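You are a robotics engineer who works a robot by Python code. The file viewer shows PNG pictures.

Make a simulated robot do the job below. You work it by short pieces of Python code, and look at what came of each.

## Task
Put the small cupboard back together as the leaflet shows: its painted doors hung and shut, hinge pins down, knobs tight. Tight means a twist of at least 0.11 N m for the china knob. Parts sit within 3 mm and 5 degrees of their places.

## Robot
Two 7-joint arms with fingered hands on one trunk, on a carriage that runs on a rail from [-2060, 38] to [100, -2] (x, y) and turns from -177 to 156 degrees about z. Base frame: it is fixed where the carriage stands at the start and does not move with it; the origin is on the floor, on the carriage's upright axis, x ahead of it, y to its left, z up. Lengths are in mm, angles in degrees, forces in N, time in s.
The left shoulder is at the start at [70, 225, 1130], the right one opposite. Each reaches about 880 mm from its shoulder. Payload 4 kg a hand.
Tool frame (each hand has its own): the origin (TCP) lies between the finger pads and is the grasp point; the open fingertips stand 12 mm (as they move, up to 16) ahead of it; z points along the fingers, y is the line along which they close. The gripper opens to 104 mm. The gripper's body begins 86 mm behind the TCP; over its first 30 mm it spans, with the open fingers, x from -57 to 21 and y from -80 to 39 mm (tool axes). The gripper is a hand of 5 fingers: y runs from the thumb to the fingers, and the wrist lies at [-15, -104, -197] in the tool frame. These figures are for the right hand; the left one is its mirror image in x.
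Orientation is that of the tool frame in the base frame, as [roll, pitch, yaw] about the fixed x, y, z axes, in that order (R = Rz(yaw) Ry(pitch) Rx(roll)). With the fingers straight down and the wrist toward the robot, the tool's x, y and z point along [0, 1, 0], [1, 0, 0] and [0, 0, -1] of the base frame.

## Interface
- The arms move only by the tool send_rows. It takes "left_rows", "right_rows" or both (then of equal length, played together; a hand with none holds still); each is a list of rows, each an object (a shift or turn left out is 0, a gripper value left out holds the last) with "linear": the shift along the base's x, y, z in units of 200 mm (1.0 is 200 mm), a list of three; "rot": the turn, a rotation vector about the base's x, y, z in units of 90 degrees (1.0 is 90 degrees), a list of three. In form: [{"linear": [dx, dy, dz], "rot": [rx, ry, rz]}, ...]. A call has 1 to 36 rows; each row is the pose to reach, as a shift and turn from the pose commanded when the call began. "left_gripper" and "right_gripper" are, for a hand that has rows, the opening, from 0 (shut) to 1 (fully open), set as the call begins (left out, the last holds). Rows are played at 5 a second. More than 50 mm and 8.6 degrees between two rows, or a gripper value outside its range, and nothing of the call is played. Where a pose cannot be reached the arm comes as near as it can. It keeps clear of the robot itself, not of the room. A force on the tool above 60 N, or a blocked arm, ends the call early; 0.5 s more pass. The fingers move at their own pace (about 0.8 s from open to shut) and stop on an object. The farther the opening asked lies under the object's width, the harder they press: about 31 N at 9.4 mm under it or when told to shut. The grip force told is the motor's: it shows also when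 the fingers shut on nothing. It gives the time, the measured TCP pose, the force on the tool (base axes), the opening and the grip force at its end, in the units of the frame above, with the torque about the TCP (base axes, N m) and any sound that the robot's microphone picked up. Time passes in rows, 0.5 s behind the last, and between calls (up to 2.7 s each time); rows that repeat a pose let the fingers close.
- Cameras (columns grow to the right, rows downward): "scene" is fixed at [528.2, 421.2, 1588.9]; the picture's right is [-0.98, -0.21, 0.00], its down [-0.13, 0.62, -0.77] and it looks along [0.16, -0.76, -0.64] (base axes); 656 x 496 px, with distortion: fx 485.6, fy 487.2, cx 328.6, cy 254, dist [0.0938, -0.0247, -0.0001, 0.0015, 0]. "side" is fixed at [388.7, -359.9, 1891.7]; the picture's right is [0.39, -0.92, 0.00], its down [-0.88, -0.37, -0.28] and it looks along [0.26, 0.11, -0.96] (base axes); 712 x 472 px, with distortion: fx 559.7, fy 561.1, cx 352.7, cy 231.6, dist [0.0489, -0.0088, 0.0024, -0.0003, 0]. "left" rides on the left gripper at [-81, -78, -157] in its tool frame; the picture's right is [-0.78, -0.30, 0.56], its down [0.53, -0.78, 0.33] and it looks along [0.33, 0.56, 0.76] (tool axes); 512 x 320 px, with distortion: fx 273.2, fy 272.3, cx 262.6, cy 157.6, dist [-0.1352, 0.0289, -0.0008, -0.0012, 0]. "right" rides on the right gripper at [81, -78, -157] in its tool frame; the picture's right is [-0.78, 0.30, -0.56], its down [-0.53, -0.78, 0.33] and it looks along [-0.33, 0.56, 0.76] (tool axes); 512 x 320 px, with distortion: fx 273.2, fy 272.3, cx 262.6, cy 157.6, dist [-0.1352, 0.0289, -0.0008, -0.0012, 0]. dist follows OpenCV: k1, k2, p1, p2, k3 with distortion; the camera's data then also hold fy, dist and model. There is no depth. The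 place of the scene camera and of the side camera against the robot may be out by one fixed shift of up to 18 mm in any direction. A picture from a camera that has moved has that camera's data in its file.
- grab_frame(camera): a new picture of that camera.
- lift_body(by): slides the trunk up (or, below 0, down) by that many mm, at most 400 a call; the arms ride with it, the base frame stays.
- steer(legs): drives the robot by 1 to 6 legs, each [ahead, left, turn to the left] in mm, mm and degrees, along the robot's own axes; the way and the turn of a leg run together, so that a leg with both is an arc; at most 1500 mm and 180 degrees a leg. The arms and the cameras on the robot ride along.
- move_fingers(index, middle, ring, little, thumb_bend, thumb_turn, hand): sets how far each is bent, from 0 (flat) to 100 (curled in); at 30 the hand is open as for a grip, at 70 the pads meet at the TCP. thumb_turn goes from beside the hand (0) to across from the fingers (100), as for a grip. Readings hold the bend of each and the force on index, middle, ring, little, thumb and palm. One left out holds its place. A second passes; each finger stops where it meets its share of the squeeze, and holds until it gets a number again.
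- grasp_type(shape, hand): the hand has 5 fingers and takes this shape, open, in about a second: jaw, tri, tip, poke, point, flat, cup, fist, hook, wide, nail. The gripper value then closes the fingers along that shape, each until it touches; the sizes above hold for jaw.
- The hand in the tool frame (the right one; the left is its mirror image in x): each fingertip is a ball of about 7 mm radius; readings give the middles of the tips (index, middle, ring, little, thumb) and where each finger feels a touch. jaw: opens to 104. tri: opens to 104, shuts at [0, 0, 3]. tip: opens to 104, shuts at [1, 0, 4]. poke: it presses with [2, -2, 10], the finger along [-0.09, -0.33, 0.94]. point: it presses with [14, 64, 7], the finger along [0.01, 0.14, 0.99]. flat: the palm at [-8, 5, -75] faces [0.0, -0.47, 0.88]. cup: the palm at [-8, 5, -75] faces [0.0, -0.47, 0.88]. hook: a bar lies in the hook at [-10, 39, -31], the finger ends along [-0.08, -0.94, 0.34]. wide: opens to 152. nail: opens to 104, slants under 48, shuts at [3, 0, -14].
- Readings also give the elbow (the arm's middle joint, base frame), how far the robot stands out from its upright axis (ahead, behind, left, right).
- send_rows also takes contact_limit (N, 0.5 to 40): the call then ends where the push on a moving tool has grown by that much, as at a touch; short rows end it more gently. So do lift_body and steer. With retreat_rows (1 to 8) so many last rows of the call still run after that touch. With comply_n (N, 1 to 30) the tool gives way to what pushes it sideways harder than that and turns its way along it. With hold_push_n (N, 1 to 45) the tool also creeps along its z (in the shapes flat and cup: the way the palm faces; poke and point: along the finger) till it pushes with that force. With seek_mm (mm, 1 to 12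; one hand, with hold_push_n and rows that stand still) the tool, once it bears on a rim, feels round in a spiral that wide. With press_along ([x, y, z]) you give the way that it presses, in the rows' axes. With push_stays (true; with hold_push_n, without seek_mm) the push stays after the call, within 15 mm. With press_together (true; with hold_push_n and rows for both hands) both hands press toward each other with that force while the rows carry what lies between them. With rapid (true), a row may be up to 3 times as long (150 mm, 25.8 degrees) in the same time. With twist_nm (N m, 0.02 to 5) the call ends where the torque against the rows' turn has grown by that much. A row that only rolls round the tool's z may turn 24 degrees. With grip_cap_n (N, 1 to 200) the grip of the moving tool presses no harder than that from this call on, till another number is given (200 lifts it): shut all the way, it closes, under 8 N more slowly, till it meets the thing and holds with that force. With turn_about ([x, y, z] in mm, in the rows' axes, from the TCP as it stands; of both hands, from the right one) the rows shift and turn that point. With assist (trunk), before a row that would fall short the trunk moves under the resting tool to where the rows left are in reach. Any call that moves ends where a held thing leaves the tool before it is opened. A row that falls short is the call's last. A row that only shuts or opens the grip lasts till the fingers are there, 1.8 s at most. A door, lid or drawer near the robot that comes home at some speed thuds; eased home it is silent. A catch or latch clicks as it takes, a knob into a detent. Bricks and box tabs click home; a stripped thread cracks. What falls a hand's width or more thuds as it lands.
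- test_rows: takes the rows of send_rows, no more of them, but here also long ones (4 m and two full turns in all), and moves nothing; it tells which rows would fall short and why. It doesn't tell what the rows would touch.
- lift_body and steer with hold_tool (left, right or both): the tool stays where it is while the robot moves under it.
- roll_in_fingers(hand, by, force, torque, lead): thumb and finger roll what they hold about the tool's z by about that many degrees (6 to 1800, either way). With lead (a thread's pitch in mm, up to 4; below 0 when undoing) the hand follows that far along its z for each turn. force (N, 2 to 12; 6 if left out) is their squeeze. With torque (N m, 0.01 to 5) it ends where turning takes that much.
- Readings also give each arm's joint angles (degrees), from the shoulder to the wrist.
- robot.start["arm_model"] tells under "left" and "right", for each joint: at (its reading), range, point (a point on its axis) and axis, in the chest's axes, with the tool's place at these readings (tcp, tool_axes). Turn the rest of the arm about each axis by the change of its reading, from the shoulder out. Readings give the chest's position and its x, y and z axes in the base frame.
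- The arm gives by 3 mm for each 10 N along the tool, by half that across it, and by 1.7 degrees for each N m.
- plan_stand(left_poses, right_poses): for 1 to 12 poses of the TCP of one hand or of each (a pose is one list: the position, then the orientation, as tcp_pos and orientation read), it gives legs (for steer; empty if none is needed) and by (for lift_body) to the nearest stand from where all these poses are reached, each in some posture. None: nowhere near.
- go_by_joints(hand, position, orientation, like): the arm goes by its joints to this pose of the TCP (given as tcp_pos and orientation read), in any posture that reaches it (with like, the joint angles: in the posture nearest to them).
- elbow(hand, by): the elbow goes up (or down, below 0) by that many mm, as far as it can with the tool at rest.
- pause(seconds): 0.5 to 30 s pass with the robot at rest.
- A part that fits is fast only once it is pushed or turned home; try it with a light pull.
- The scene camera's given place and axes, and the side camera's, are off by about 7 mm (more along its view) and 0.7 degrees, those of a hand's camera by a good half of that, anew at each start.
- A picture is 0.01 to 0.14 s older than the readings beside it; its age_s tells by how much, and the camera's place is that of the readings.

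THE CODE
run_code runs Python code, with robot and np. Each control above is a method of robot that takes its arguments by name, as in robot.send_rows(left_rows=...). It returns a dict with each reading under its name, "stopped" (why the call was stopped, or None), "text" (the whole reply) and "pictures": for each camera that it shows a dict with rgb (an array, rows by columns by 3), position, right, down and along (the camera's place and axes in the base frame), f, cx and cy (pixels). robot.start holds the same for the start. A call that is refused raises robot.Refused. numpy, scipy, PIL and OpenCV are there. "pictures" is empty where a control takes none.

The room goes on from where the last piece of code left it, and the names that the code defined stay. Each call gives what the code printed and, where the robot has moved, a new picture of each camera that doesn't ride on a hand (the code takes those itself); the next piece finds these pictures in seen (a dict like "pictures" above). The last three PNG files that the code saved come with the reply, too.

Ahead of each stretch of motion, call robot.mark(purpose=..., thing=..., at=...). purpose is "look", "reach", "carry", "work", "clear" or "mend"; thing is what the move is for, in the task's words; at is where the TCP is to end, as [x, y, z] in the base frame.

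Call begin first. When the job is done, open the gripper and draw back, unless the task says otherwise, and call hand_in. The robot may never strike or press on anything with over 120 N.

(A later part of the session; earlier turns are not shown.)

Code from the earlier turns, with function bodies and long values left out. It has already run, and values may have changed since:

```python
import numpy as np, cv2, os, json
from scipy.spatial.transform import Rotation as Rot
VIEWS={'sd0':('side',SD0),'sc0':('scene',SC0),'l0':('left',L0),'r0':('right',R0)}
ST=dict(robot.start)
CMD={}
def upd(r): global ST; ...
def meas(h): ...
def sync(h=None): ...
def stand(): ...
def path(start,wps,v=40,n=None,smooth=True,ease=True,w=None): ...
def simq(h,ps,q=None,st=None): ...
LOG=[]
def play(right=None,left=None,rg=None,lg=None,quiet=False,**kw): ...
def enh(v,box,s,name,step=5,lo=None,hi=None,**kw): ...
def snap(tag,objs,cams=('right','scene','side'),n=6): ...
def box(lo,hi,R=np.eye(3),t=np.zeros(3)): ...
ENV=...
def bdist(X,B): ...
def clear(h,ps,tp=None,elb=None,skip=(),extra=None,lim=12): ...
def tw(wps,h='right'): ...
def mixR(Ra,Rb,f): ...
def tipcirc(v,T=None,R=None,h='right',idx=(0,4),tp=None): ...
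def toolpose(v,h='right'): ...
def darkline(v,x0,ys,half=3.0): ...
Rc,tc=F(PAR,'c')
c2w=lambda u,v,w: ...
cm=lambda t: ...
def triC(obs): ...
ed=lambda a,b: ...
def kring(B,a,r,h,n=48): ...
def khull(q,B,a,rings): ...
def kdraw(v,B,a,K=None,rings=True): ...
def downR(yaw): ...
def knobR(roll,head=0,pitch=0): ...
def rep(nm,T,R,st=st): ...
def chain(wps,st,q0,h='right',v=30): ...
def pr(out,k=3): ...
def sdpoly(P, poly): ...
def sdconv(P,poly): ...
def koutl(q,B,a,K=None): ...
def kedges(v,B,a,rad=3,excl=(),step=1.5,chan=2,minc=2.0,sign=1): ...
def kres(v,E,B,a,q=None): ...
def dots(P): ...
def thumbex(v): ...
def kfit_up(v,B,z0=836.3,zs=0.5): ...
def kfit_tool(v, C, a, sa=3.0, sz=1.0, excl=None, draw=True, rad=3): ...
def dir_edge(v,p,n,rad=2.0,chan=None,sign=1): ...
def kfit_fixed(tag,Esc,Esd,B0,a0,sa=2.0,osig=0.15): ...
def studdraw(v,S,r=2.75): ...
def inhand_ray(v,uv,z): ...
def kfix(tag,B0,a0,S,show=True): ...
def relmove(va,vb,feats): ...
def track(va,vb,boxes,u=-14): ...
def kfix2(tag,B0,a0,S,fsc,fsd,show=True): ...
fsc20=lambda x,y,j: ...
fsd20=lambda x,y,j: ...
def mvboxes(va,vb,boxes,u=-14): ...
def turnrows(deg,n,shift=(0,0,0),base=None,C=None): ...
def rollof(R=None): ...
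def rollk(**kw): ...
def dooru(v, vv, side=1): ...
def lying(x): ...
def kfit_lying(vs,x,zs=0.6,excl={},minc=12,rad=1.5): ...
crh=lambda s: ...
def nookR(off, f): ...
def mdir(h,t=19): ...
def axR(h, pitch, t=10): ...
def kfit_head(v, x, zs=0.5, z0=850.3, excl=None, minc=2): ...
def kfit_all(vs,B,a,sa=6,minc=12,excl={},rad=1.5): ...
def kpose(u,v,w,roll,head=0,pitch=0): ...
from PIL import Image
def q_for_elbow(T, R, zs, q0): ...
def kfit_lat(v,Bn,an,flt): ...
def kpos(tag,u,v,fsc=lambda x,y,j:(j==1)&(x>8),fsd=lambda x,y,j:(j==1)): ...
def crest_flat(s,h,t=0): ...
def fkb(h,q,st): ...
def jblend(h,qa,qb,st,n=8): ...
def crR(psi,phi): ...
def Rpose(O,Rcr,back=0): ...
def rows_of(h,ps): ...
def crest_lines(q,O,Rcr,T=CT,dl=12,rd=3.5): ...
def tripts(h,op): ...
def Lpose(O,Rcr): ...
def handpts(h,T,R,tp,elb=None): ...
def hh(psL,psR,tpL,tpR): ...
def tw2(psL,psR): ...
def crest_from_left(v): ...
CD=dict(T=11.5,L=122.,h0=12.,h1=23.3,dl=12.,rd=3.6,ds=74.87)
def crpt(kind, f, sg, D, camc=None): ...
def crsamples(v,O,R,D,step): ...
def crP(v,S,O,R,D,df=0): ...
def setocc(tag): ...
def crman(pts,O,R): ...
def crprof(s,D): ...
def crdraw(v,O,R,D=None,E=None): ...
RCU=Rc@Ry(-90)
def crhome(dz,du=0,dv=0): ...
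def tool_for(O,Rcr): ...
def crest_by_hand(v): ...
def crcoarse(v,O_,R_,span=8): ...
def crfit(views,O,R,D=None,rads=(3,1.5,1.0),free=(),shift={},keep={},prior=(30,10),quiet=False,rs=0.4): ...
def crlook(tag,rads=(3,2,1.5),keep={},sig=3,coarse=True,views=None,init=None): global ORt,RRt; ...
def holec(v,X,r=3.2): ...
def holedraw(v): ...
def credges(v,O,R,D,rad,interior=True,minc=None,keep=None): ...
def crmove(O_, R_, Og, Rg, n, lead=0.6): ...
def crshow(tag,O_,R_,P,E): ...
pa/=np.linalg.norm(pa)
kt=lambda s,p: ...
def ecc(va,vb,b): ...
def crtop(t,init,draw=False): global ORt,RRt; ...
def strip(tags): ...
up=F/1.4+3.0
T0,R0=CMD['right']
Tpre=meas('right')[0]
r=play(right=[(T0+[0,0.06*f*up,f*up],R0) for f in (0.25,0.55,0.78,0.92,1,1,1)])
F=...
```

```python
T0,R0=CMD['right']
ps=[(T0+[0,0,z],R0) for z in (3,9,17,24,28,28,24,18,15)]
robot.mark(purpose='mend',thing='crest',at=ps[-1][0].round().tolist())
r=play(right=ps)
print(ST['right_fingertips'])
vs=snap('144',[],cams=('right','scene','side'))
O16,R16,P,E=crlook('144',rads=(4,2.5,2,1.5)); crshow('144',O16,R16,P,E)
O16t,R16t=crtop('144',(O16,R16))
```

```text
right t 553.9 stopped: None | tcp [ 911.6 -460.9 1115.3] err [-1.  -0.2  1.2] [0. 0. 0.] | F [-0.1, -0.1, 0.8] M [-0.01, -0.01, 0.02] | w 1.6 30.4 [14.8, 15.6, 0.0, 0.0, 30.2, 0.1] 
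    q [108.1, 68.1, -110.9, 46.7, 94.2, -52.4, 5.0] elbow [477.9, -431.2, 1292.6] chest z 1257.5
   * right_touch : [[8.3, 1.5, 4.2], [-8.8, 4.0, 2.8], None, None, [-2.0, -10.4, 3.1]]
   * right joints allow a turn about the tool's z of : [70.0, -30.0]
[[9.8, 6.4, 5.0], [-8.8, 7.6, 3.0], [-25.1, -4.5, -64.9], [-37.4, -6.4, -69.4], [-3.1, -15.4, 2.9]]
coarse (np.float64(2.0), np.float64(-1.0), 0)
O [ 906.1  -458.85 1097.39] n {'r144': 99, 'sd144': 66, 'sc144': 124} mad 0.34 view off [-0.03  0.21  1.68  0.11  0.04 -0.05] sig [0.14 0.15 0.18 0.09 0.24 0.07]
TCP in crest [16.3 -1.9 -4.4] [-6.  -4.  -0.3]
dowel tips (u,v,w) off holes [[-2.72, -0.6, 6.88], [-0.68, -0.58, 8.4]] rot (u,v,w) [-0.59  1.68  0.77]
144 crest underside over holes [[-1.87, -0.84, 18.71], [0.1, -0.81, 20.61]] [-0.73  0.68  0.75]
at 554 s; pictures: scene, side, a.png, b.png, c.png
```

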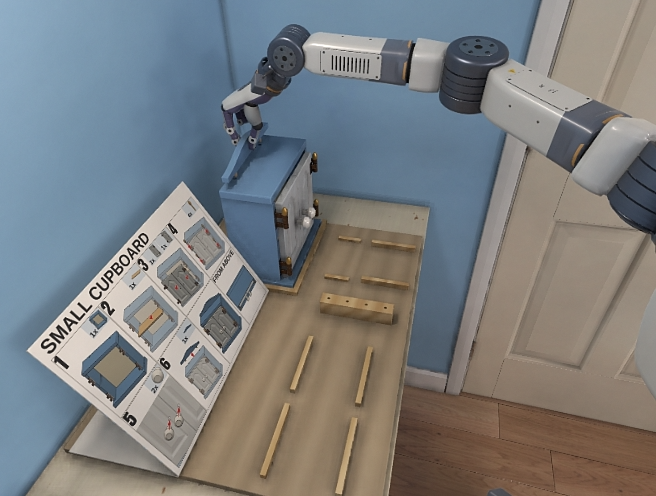

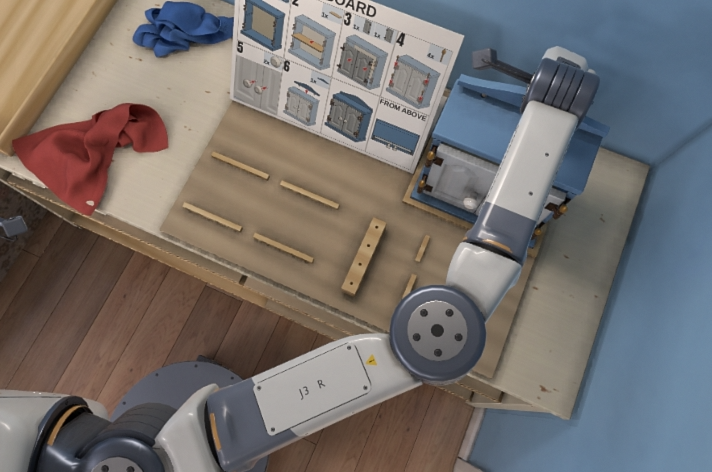

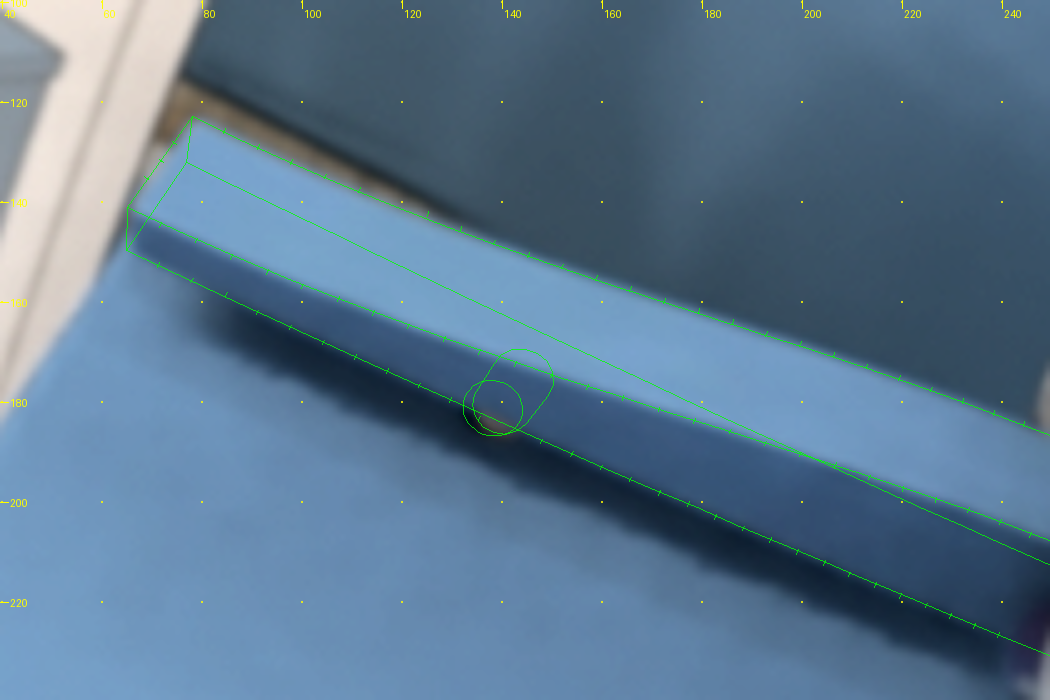

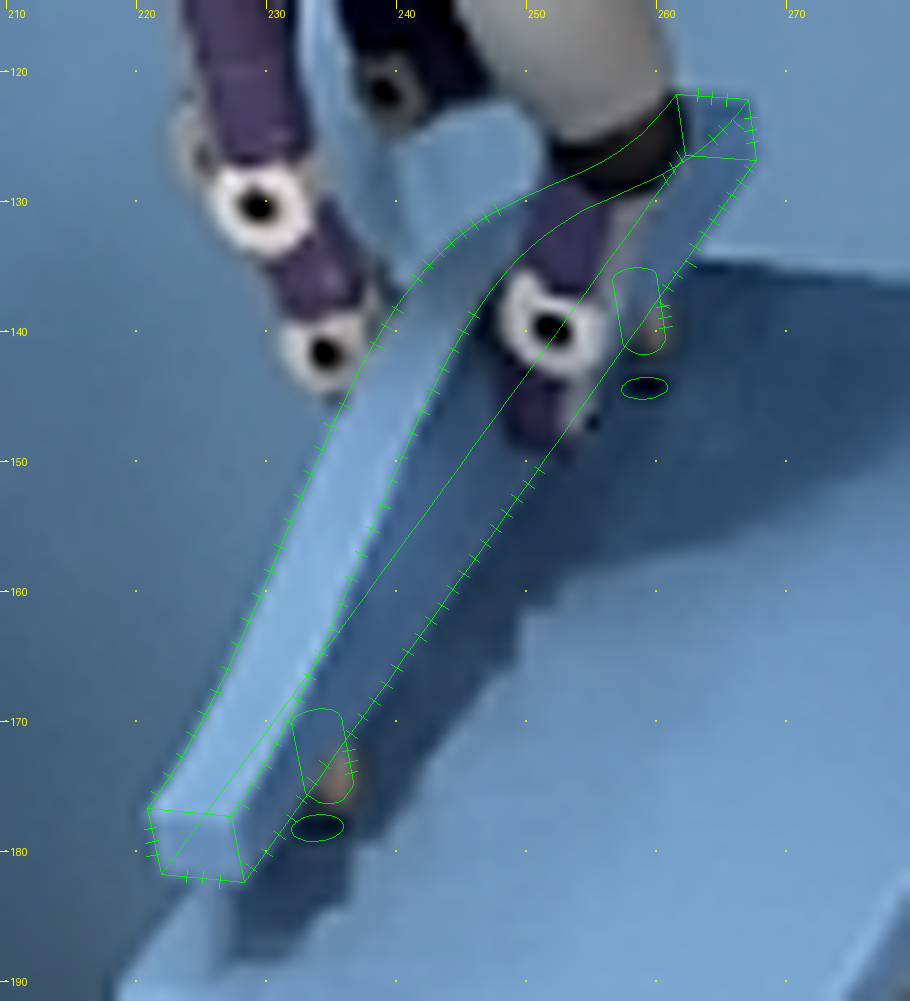

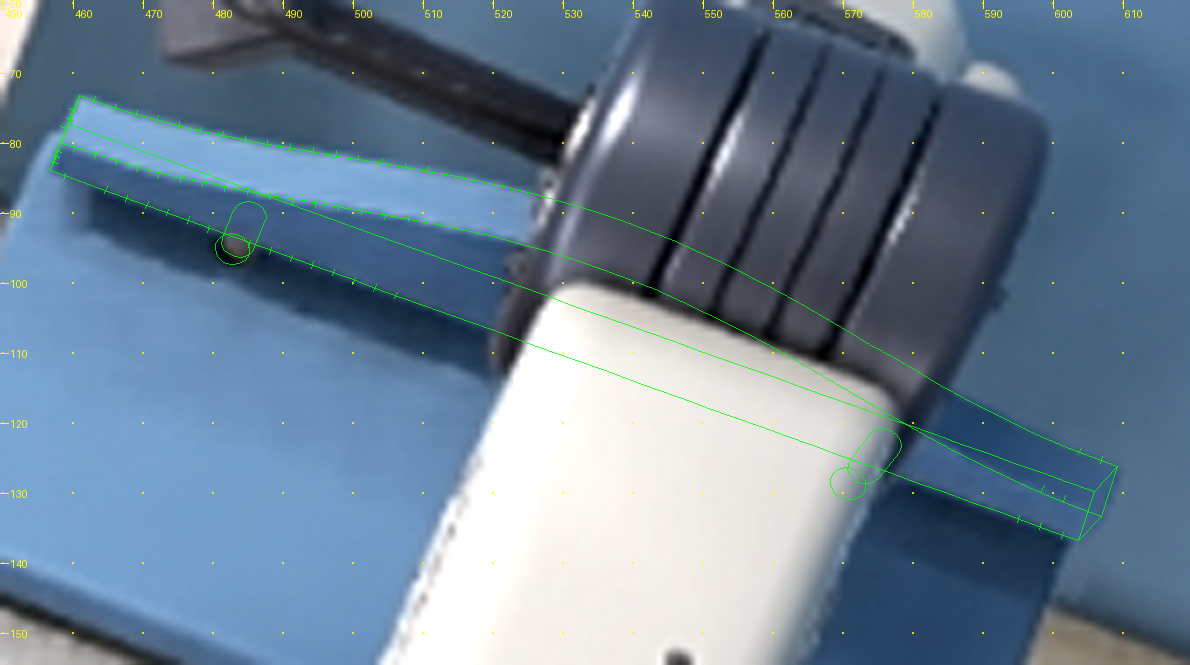

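```python
Tt,Rt=toolpose('r144'); ORt,RRt=Rt.T@(P['r144'][0]-Tt),Rt.T@P['r144'][1]
R16m=Rc@Rot.from_rotvec(np.radians([-0.65,1.25,0.76])).as_matrix()@Rc.T@RCU
ps=crmove(O16+Rc@[0.25,-0.1,0],R16m,crhome(15.3,0,0.3),RCU,3,lead=0.8); T1,R1_=ps[-1]
ps+=[(T1-[0,0,0.57*i],R1_) for i in range(1,34)]
Tpre=meas('right')[0]
robot.mark(purpose='work',thing='crest',at=(Tpre-[0,0,19]).round().tolist())
r=play(right=ps,contact_limit=3.5)
print('moved',Rc.T@(meas('right')[0]-Tpre),ST['right_fingertips'])
vs=snap('145',[],cams=('right','scene','side'))
dz=(meas('right')[0]-Tpre)[2]
O17,R17=crtop('145',(crhome(max(1,19.6+dz),0,0.4),RCU)); strip(('141','144','145'))
```

```text
right t 561.2 stopped: stopped in row 34 (right hand): the force on the tool changed by as much as was asked; the commanded pose now lies on the row's line, as far along as the tool got | tcp [ 912.4 -460.8 1095.8] err [-0.9 -0.7  4.8] [-0.   0.2  0.2] | F [0.3, -0.3, 1.2] M [0.01, -0.03, 0.0] | w 1.6 30.2 [15.1, 15.7, 0.0, 0.0, 30.5, 0.0] 
    q [105.6, 69.3, -110.4, 48.6, 94.0, -49.1, 6.9] elbow [474.5, -436.0, 1288.8] chest z 1257.4
   * right_touch : [[7.8, 1.0, 4.9], [-9.2, 3.8, 2.5], None, None, [-1.9, -12.0, 2.6]]
   * right joints allow a turn about the tool's z of : [80.0, -30.0]
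   * stopped in row 34 (right hand) : the force on the tool changed by as much as was asked; the commanded pose now lies on the row's line, as far along as the tool got
moved [  0.79806741   0.11440457 -19.5       ] [[9.8, 6.4, 5.0], [-8.8, 7.6, 3.0], [-25.1, -4.5, -64.9], [-37.4, -6.4, -69.4], [-3.1, -15.4, 2.9]]
145 crest underside over holes [[-0.53, 0.46, 1.56], [0.18, 0.47, 0.96]] [ 0.23 -0.25  0.27]
at 561 s; pictures: scene, side, a.png
```

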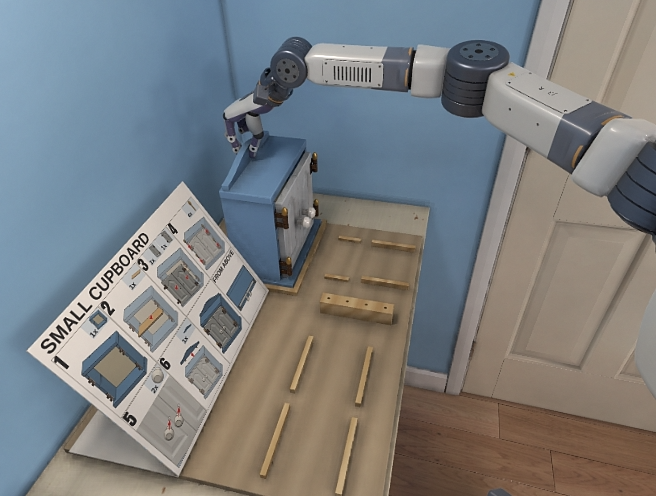

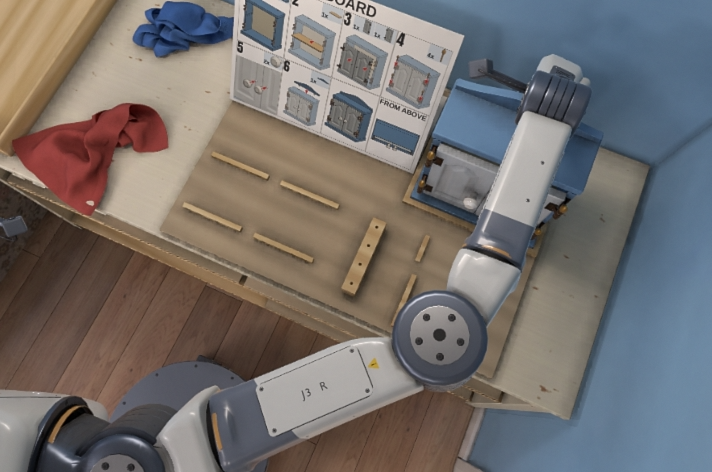

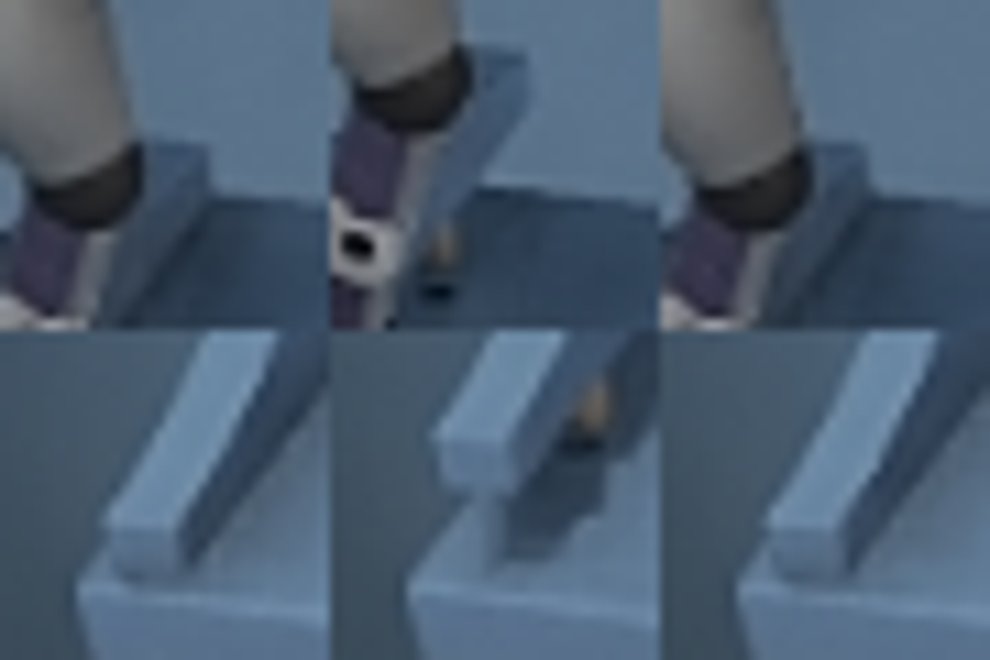

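```python
fdir=np.array([-0.09,-0.33,0.94]); fdir/=np.linalg.norm(fdir); pk=np.array([2,-2,10.])
Rd=downR(-5); a_=Rd@fdir; ax=np.cross(a_,[0,0,-1.]); RPK=Rot.from_rotvec(ax/np.linalg.norm(ax)*np.arcsin(np.linalg.norm(ax))).as_matrix()@Rd
def pokepose(s,dz): return crhome(0.8+crprof(s,CD)+dz,0,s+0.4)-RPK@pk,RPK
for i,s in enumerate(np.arange(-110,111,20)): ENV['cr%d'%i]=box([96.5-6.8,s-11,222.3],[96.5+6.8,s+11,223.2+crprof(max(0,abs(s)-10),CD)],Rc,tc)
T0,R0=CMD['right']; sync('right'); T0,R0=CMD['right']
ps=[(T0,R0)]+path((T0,R0),[(T0+[0,0,22],R0),(T0+[0,-15,42],mixR(R0,RPK,0.25)),pokepose(-78,38)],v=22,w=6)
o=simq('right',ps); pr(o,3); t_=tw(ps); print(len(ps),t_)
c_=clear('right',ps,tp=tripts('right',34),elb=[x[2][3] for x in o],lim=20); print(c_)
for s in (-78,78): print(s,rep('',*pokepose(s,-25),stand()))
```

```text
0 [105, 70, -108, 50, 92, -50, 8] 0.0 [476, -440, 1285]
   3 [105, 72, -100, 51, 88, -53, 6] 0.0 [468, -447, 1286]
   6 [99, 79, -93, 51, 95, -43, -4] 0.0 [437, -472, 1270]
   8 [96, 81, -90, 50, 100, -40, -9] 0.0 [429, -477, 1265]
9 every row is in reach
{'cup': (6.5, 'th', 0), 'cr4': (13.2, 'th', 1), 'cr5': (5.2, 'th', 0), 'cr6': (5.4, 'th', 1), 'cr7': (17.8, 'th', 0)}
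 [(48, [37, 66, 1, 50, 67, -51, -15], [445, -448, 1160]), (48, [38, 71, -10, 50, 75, -47, -12], [437, -460, 1178])]
-78 None
 [(66, [33, 70, -17, 78, 52, -49, 26], [434, -458, 1164]), (63, [31, 66, -9, 78, 50, -52, 22], [437, -449, 1146])]
78 None
at 561 s; pictures: scene, side
```

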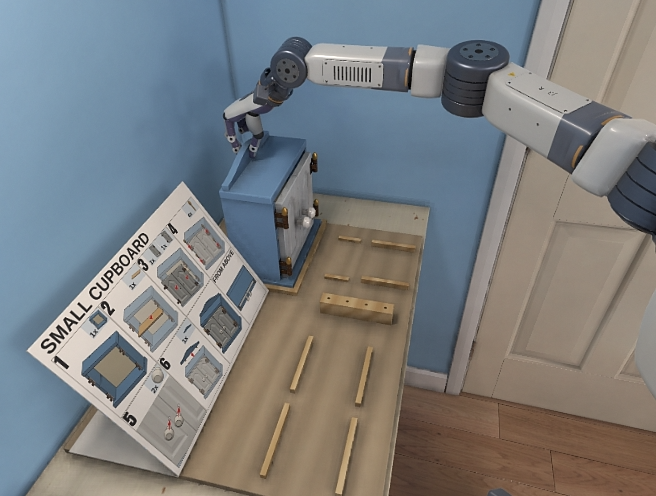

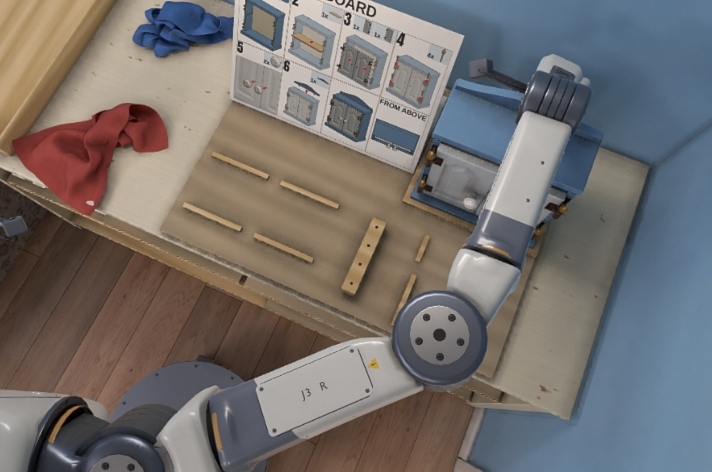

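```python
ps=[(T0,R0)]+ps
robot.mark(purpose='reach',thing='crest',at=pokepose(-78,0)[0].round().tolist())
r=play(right=ps,rg=0.36)
r=upd(robot.grasp_type(shape='poke',hand='right')); print(r['right_fingertips'],r['right_bend'],r['right_ft_force'],r['right_tcp_pos'])
vs=snap('146',[],cams=('right','scene','side')); setocc('146')
O18,R18,P,E=crfit(['r146','sd146','sc146'],crhome(1,0,0.4),RCU,CD,rads=(3,2,1.5),shift={'r146':4},keep={k+'146':kt for k in('r','sd','sc')},prior=(30,1.0))
print([(Rc.T@(O18+R18@[0,s*CD['ds'],0]-crhome(0,0,s*CD['ds']))).round(2).tolist() for s in (1,-1)])
Tt,Rt=toolpose('r146'); tip=np.array(ST['right_fingertips'][0]); print('index tip centre in crest frame (h,s,t)',P['r146'][1].T@(Tt+Rt@tip-P['r146'][0]))
v='r146'; enh(v,(0,60,400,320),3,'a.png',step=20,lo=20,hi=190,lines=crdraw(v,*P[v],CD,E.get(v))+tipcirc(v,Tt,Rt,idx=(0,)))
v='sc146'; enh(v,(210,95,290,195),10,'b.png',step=10,lo=20,hi=190,lines=crdraw(v,O18,R18,CD,E.get(v))+tipcirc(v,idx=(0,)))
```

```text
right t 564.4 stopped: None | tcp [ 905.1 -539.9 1144.5] err [ 0.7 -1.1  0.1] [-0.1 -0.2 -0.2] | F [0.2, 0.2, -0.3] M [-0.02, -0.02, 0.04] | w 38.3 0.1 [0.0, 0.0, 0.0, 0.0, 0.0, 0.1] 
    q [103.9, 79.8, -101.0, 48.2, 104.6, -38.2, -11.2] elbow [428.7, -474.5, 1273.5] chest z 1257.5
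   * right joints allow a turn about the tool's z of : [90.0, -20.0]
[[1.8, 1.3, 4.3], [-9.4, -3.1, -41.8], [-25.1, -7.3, -50.7], [-37.6, -8.3, -55.8], [13.0, 0.7, -37.4]] [71.0, 90.0, 92.0, 92.0, 100.0, 91.0] [-0.3, 0.1, 0.2] [905.0, -540.0, 1144.6]
O [ 907.21 -457.98 1078.93] n {'r146': 95, 'sd146': 84, 'sc146': 104} mad 0.35 view off [-0.45 -0.36  1.75  0.12 -0.03 -0.17] sig [0.24 0.19 0.31 0.18 0.26 0.11]
[[-0.59, 0.42, 1.35], [0.09, 0.43, 0.99]]
index tip centre in crest frame (h,s,t) [ 60.78085487 -78.90816745  -2.04813392]
at 566 s; pictures: scene, side, a.png, b.png
```

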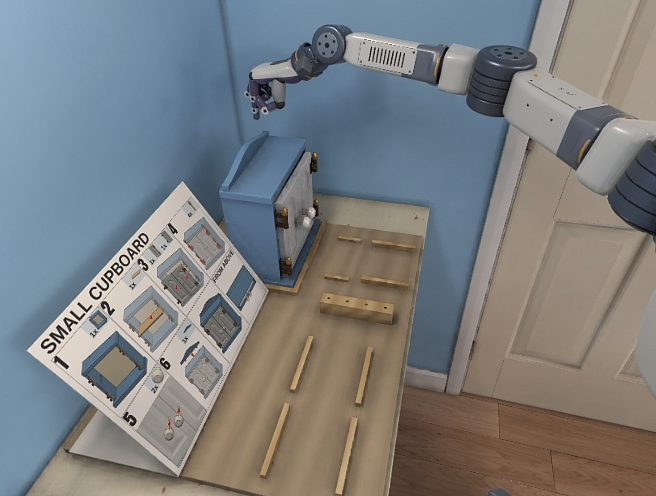

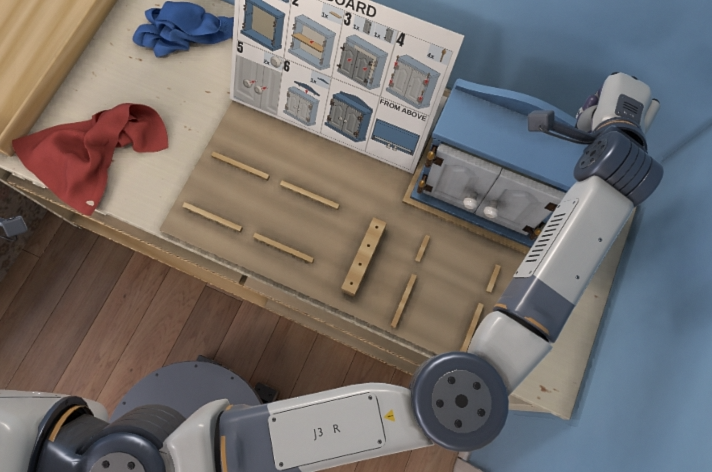

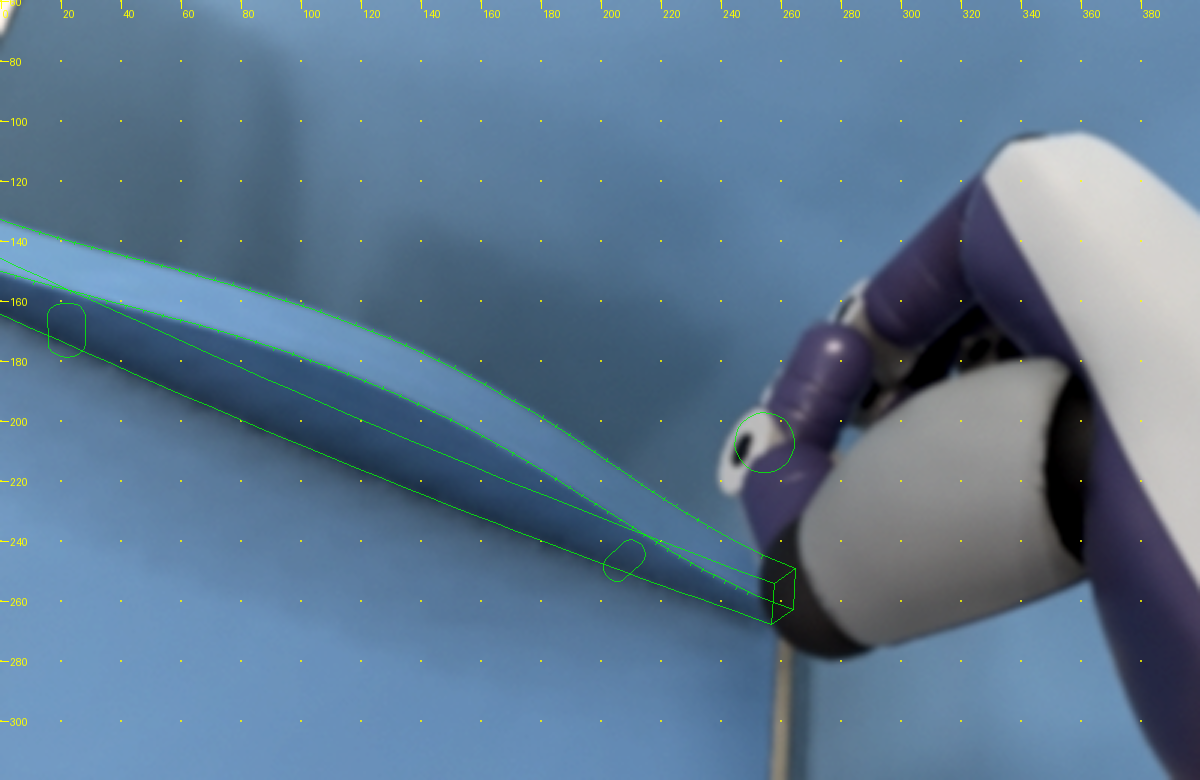

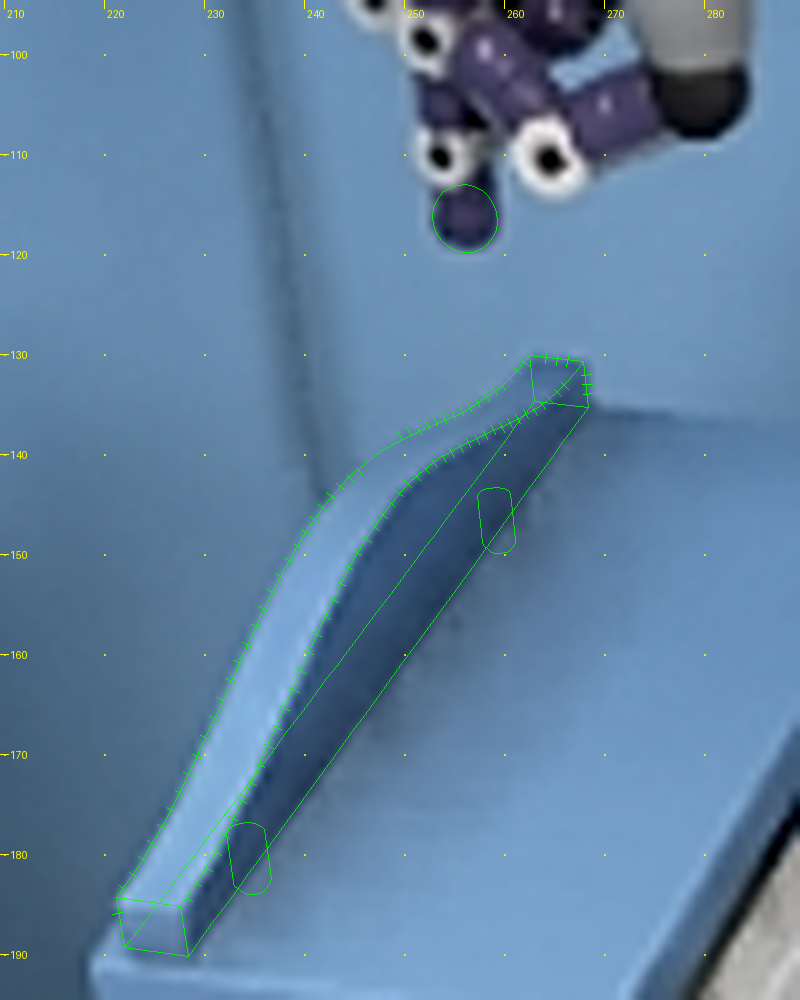

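```python
T0,R0=CMD['right']; d=Rc@np.array([-1.5,0.8,0])
ps=[(T0+d+[0,0,-z],R0) for z in (8,20,29,33.5)]
robot.mark(purpose='work',thing='crest',at=(ps[-1][0]-[0,0,2]).round().tolist())
r=play(right=ps)
Tc0=meas('right')[0]
r=play(right=[CMD['right']]*9,hold_push_n=30,press_along=[0,0,-1])
print('moved',Rc.T@(meas('right')[0]-Tc0),ST['right_fingertips'][0])
vs=snap('147',[],cams=('right','scene','side'))
def crcmp(a,b):
    out={}
    for nm,v,bx in (('left end','sc',(217,174,233,188)),('arch','sc',(234,140,250,160)),('right end','sc',(262,126,273,134)),('cupboard','sc',(262,190,282,206)),('cupboard sd','sd',(428,122,446,142))):
        try: out[nm]=np.round(ecc(v+a,v+b,bx),2).tolist()
        except Exception as e: out[nm]=None
    print(out)
crcmp('146','147')
im=np.concatenate([VIEWS['sc'+t][1]['rgb'][105:198,212:285] for t in ('146','147')],1); Image.fromarray(im).resize((146*9,93*9),Image.BICUBIC).save('a.png')
```

```text
right t 567.3 stopped: None | tcp [ 901.8 -538.2 1109.3] err [-1.1 -0.2 -1.6] [ 0.  -0.2 -0.4] | F [-0.6, -0.2, 0.0] M [-0.01, 0.0, 0.02] | w 0.0 0.1 [0.0, 0.0, 0.0, 0.0, 0.1, 0.1] 
    q [98.6, 80.8, -101.5, 50.3, 107.7, -33.1, -11.5] elbow [424.4, -475.9, 1264.5] chest z 1257.5
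   * right joints allow a turn about the tool's z of : [0.0, 0.0]
right t 569.3 stopped: None | tcp [ 900.1 -535.3 1106.8] err [-2.8  2.7 -4.1] [ 0.7 -2.4 -0.7] | F [-3.0, -4.3, 30.0] M [0.06, -0.3, -0.02] | w 0.0 0.0 [30.3, 0.0, 0.0, 0.0, 0.0, 0.1] 
    q [95.7, 81.3, -100.6, 50.6, 111.0, -29.6, -13.0] elbow [424.4, -478.4, 1261.9] chest z 1257.8
   * left_mean force : [0.1, 0.07, 0.0]
   * right_mean force : [-1.54, -2.14, 19.86]
   * right_touch : [[5.5, 5.7, 11.5], None, None, None, None]
   * right joints allow a turn about the tool's z of : [0.0, 0.0]
moved [-1.75199925  2.86888456 -2.5       ] [1.8, 2.8, 3.9]
{'left end': [-0.07, -0.05], 'arch': [0.24, -0.25], 'right end': [-2.16, -0.05], 'cupboard': [-0.04, 0.02], 'cupboard sd': [-0.01, 0.02]}
at 569 s; pictures: scene, side, a.png
```

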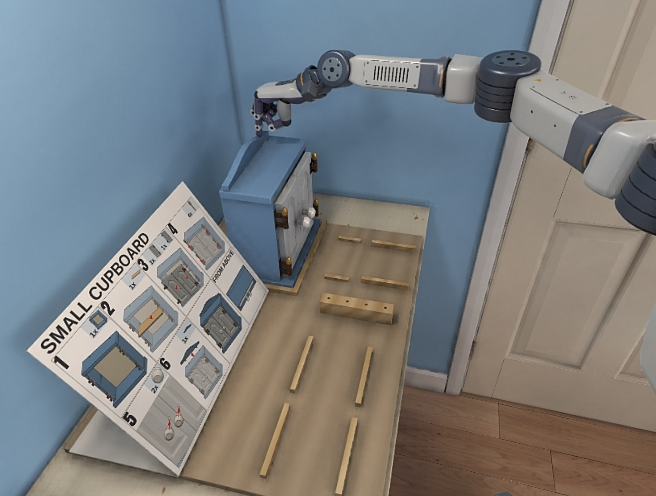

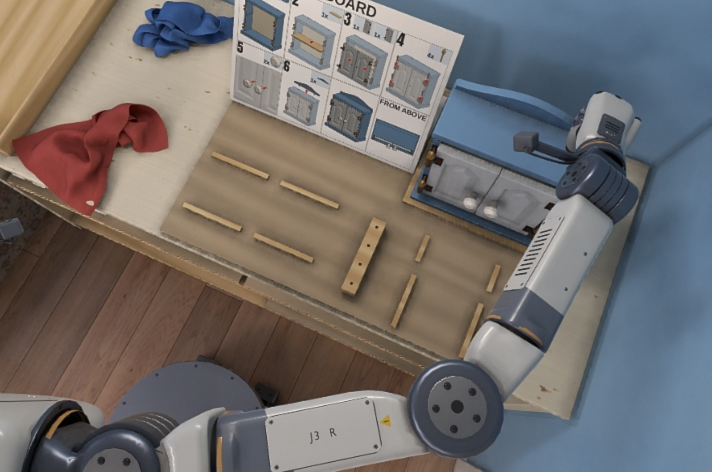

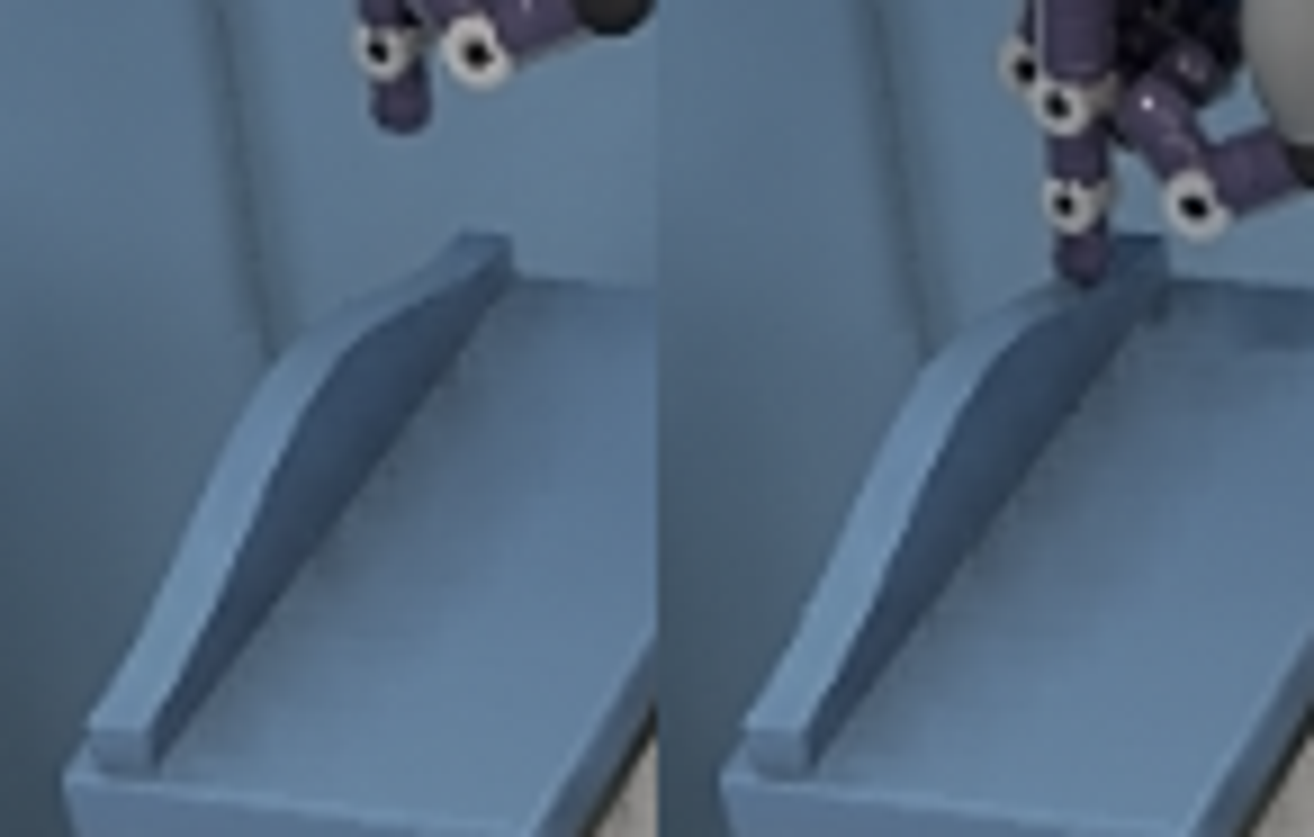

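```python
Tb=T0+d+[0,0,-33.5]; CMD['right']=(Tb-[0,0,23.4],R0)
TL_=Tb+Rc@[0,156,0]+[0,0,5]
ps=[(Tb+[0,0,z],R0) for z in (-14,-3)]+path((Tb+[0,0,-3],R0),[(Tb+Rc@[0,6,16],R0),(Tb+Rc@[0,45,33],R0),(Tb+Rc@[0,110,33],R0),(TL_+Rc@[0,-6,13],R0),(TL_,R0)],v=28)
o=simq('right',ps); pr(o,4); t_=tw(ps); print(len(ps),t_)
tpk=np.array(ST['right_fingertips'],float)
print([round(min(bdist((T+R@tpk[0])[None],ENV[k])[0] for k in ENV if k.startswith('cr'))-7,1) for T,R in ps])
if t_.startswith('every'):
    robot.mark(purpose='reach',thing='crest',at=TL_.round().tolist())
    r=play(right=ps)
    vs=snap('148',[],cams=('right','scene','side')); setocc('148')
    O19,R19,P,E=crfit(['r148','sd148','sc148'],crhome(1,0,0.4),RCU,CD,rads=(3,2,1.5),shift={'r148':4},keep={k+'148':kt for k in('r','sd','sc')},prior=(30,1.0))
    print([(Rc.T@(O19+R19@[0,s*CD['ds'],0]-crhome(0,0,s*CD['ds']))).round(2).tolist() for s in (1,-1)])
    Tt,Rt=toolpose('r148'); tip=np.array(ST['right_fingertips'][0]); print('index tip centre in crest frame (h,s,t)',P['r148'][1].T@(Tt+Rt@tip-P['r148'][0]))
    v='sc148'; enh(v,(205,115,290,200),10,'b.png',step=10,lo=20,hi=190,lines=crdraw(v,O19,R19,CD,E.get(v))+tipcirc(v,idx=(0,)))
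    crcmp('146','148')
```

```text
0 [95, 82, -99, 51, 108, -32, -12] 0.0 [426, -479, 1261]
   4 [99, 83, -94, 61, 90, -38, 4] 0.0 [420, -482, 1266]
   8 [96, 81, -92, 77, 69, -40, 31] 0.0 [427, -478, 1264]
   10 [92, 81, -91, 78, 65, -39, 37] 0.0 [429, -477, 1260]
11 every row is in reach
[np.float64(-10.2), np.float64(-3.6), np.float64(8.7), np.float64(18.8), np.float64(22.1), np.float64(20.7), np.float64(20.7), np.float64(21.7), np.float64(17.9), np.float64(11.5), np.float64(4.4)]
right t 572.0 stopped: None | tcp [ 906.3 -381.1 1111.7] err [ 0.5  0.9 -4.2] [ 0.  -0.4 -0.3] | F [0.9, 1.1, 1.1] M [0.01, 0.04, 0.0] | w 0.0 0.1 [0.0, 0.0, 0.0, 0.0, 0.1, 0.1] 
    q [101.6, 80.2, -103.5, 77.5, 65.9, -36.0, 38.5] elbow [428.6, -475.0, 1271.7] chest z 1259.8
   * right joints allow a turn about the tool's z of : [120.0, -10.0]
O [ 907.91 -458.08 1077.9 ] n {'r148': 41, 'sd148': 71, 'sc148': 31} mad 0.47 view off [-0.13  0.63  0.37 -0.01 -0.05  0.02] sig [0.42 0.17 0.63 0.28 0.39 0.17]
[[0.11, 0.33, 0.32], [0.8, 0.34, -0.05]]
index tip centre in crest frame (h,s,t) [31.09371919 78.8063833   0.57318436]
{'left end': [-0.14, 0.19], 'arch': None, 'right end': None, 'cupboard': [0.03, -0.03], 'cupboard sd': [0.02, -0.03]}
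at 572 s; pictures: scene, side, b.png
```

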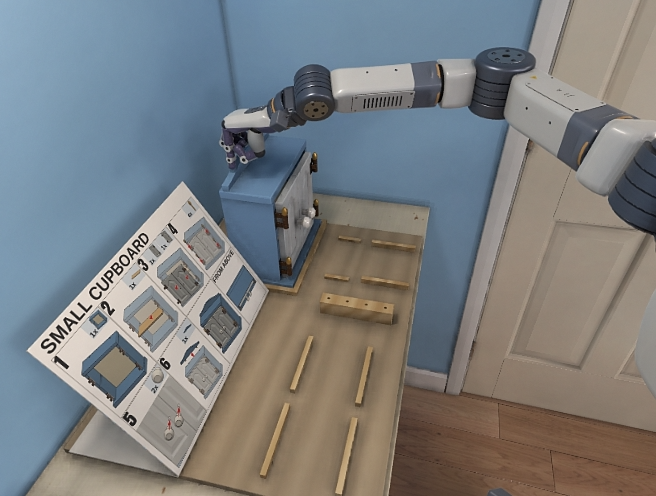

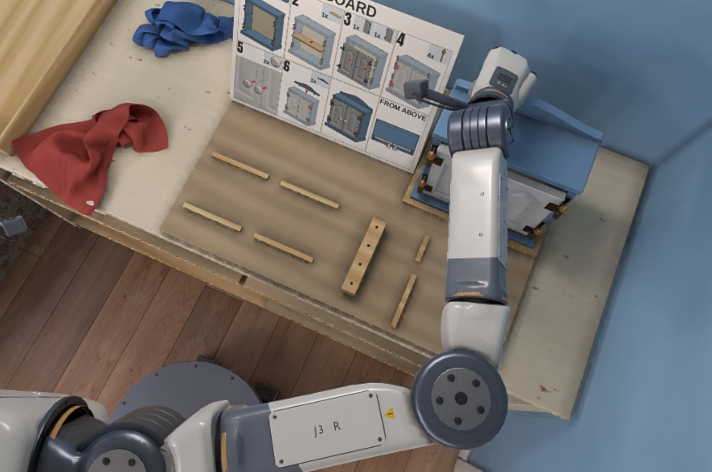

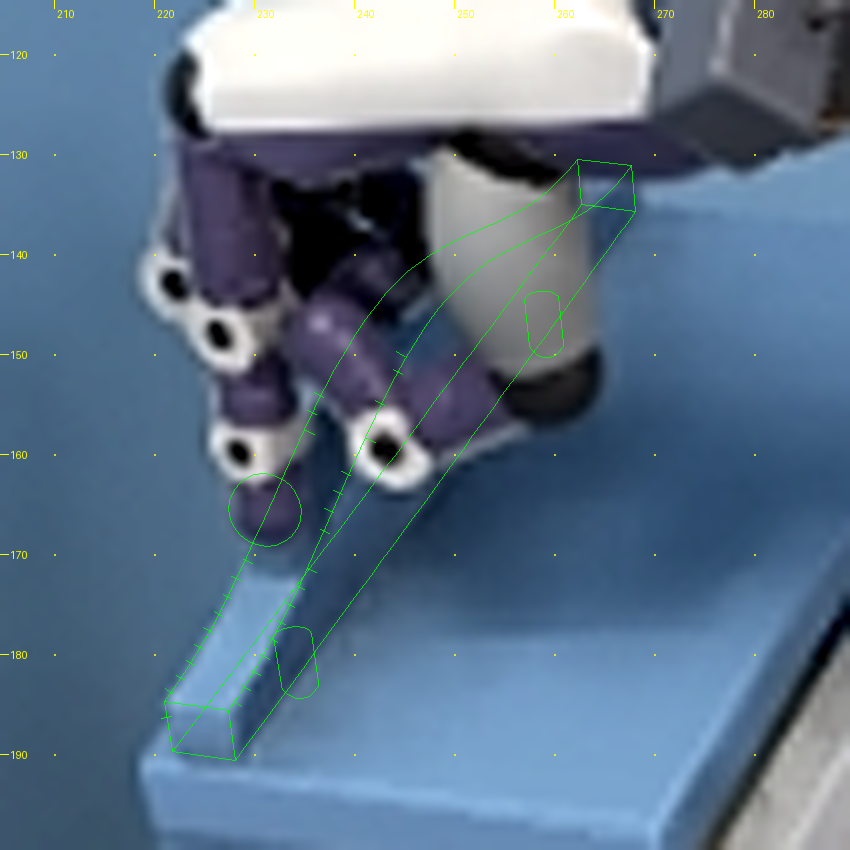

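```python
T0,R0=CMD['right']; Tc0=meas('right')[0]
robot.mark(purpose='work',thing='crest',at=(Tc0-[0,0,5]).round().tolist())
pa2=np.array([-0.02,-0.06,-1.]); pa2/=np.linalg.norm(pa2)
r=play(right=[(T0,R0)]*10,hold_push_n=30,press_along=pa2.tolist())
print('moved',Rc.T@(meas('right')[0]-Tc0),ST['right_fingertips'][0])
vs=snap('149',[],cams=('right','scene','side')); crcmp('146','149'); crcmp('148','149')
im=np.concatenate([VIEWS['sc'+t][1]['rgb'][150:200,212:262] for t in ('146','148','149')],1); Image.fromarray(im).resize((150*9,50*9),Image.BICUBIC).save('a.png')
```

```text
right t 574.6 stopped: None | tcp [ 902.5 -380.6 1105.9] err [ -3.3   1.4 -10. ] [ 0.4 -2.4 -0.1] | F [-1.2, -2.0, 29.5] M [-0.11, -0.28, -0.05] | w 0.0 0.1 [28.5, 0.1, 0.0, 0.1, 0.1, 0.1] 
    q [99.0, 80.7, -103.3, 78.1, 62.7, -32.2, 41.9] elbow [426.4, -476.1, 1267.4] chest z 1259.4
   * left_mean force : [-0.16, -0.07, 0.15]
   * right_mean force : [-0.23, -1.56, 20.59]
   * right_touch : [[-4.4, 7.3, 11.3], None, None, None, None]
   * right joints allow a turn about the tool's z of : [120.0, 0.0]
moved [-3.80839558  0.43141987 -5.8       ] [1.5, 3.9, 4.0]
{'left end': [-0.58, 0.79], 'arch': None, 'right end': None, 'cupboard': [-0.03, 0.0], 'cupboard sd': [-0.27, 0.21]}
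{'left end': [-0.27, 0.26], 'arch': [2.69, 3.33], 'right end': None, 'cupboard': [-0.03, 0.02], 'cupboard sd': [-0.3, 0.27]}
at 575 s; pictures: scene, side, a.png
```

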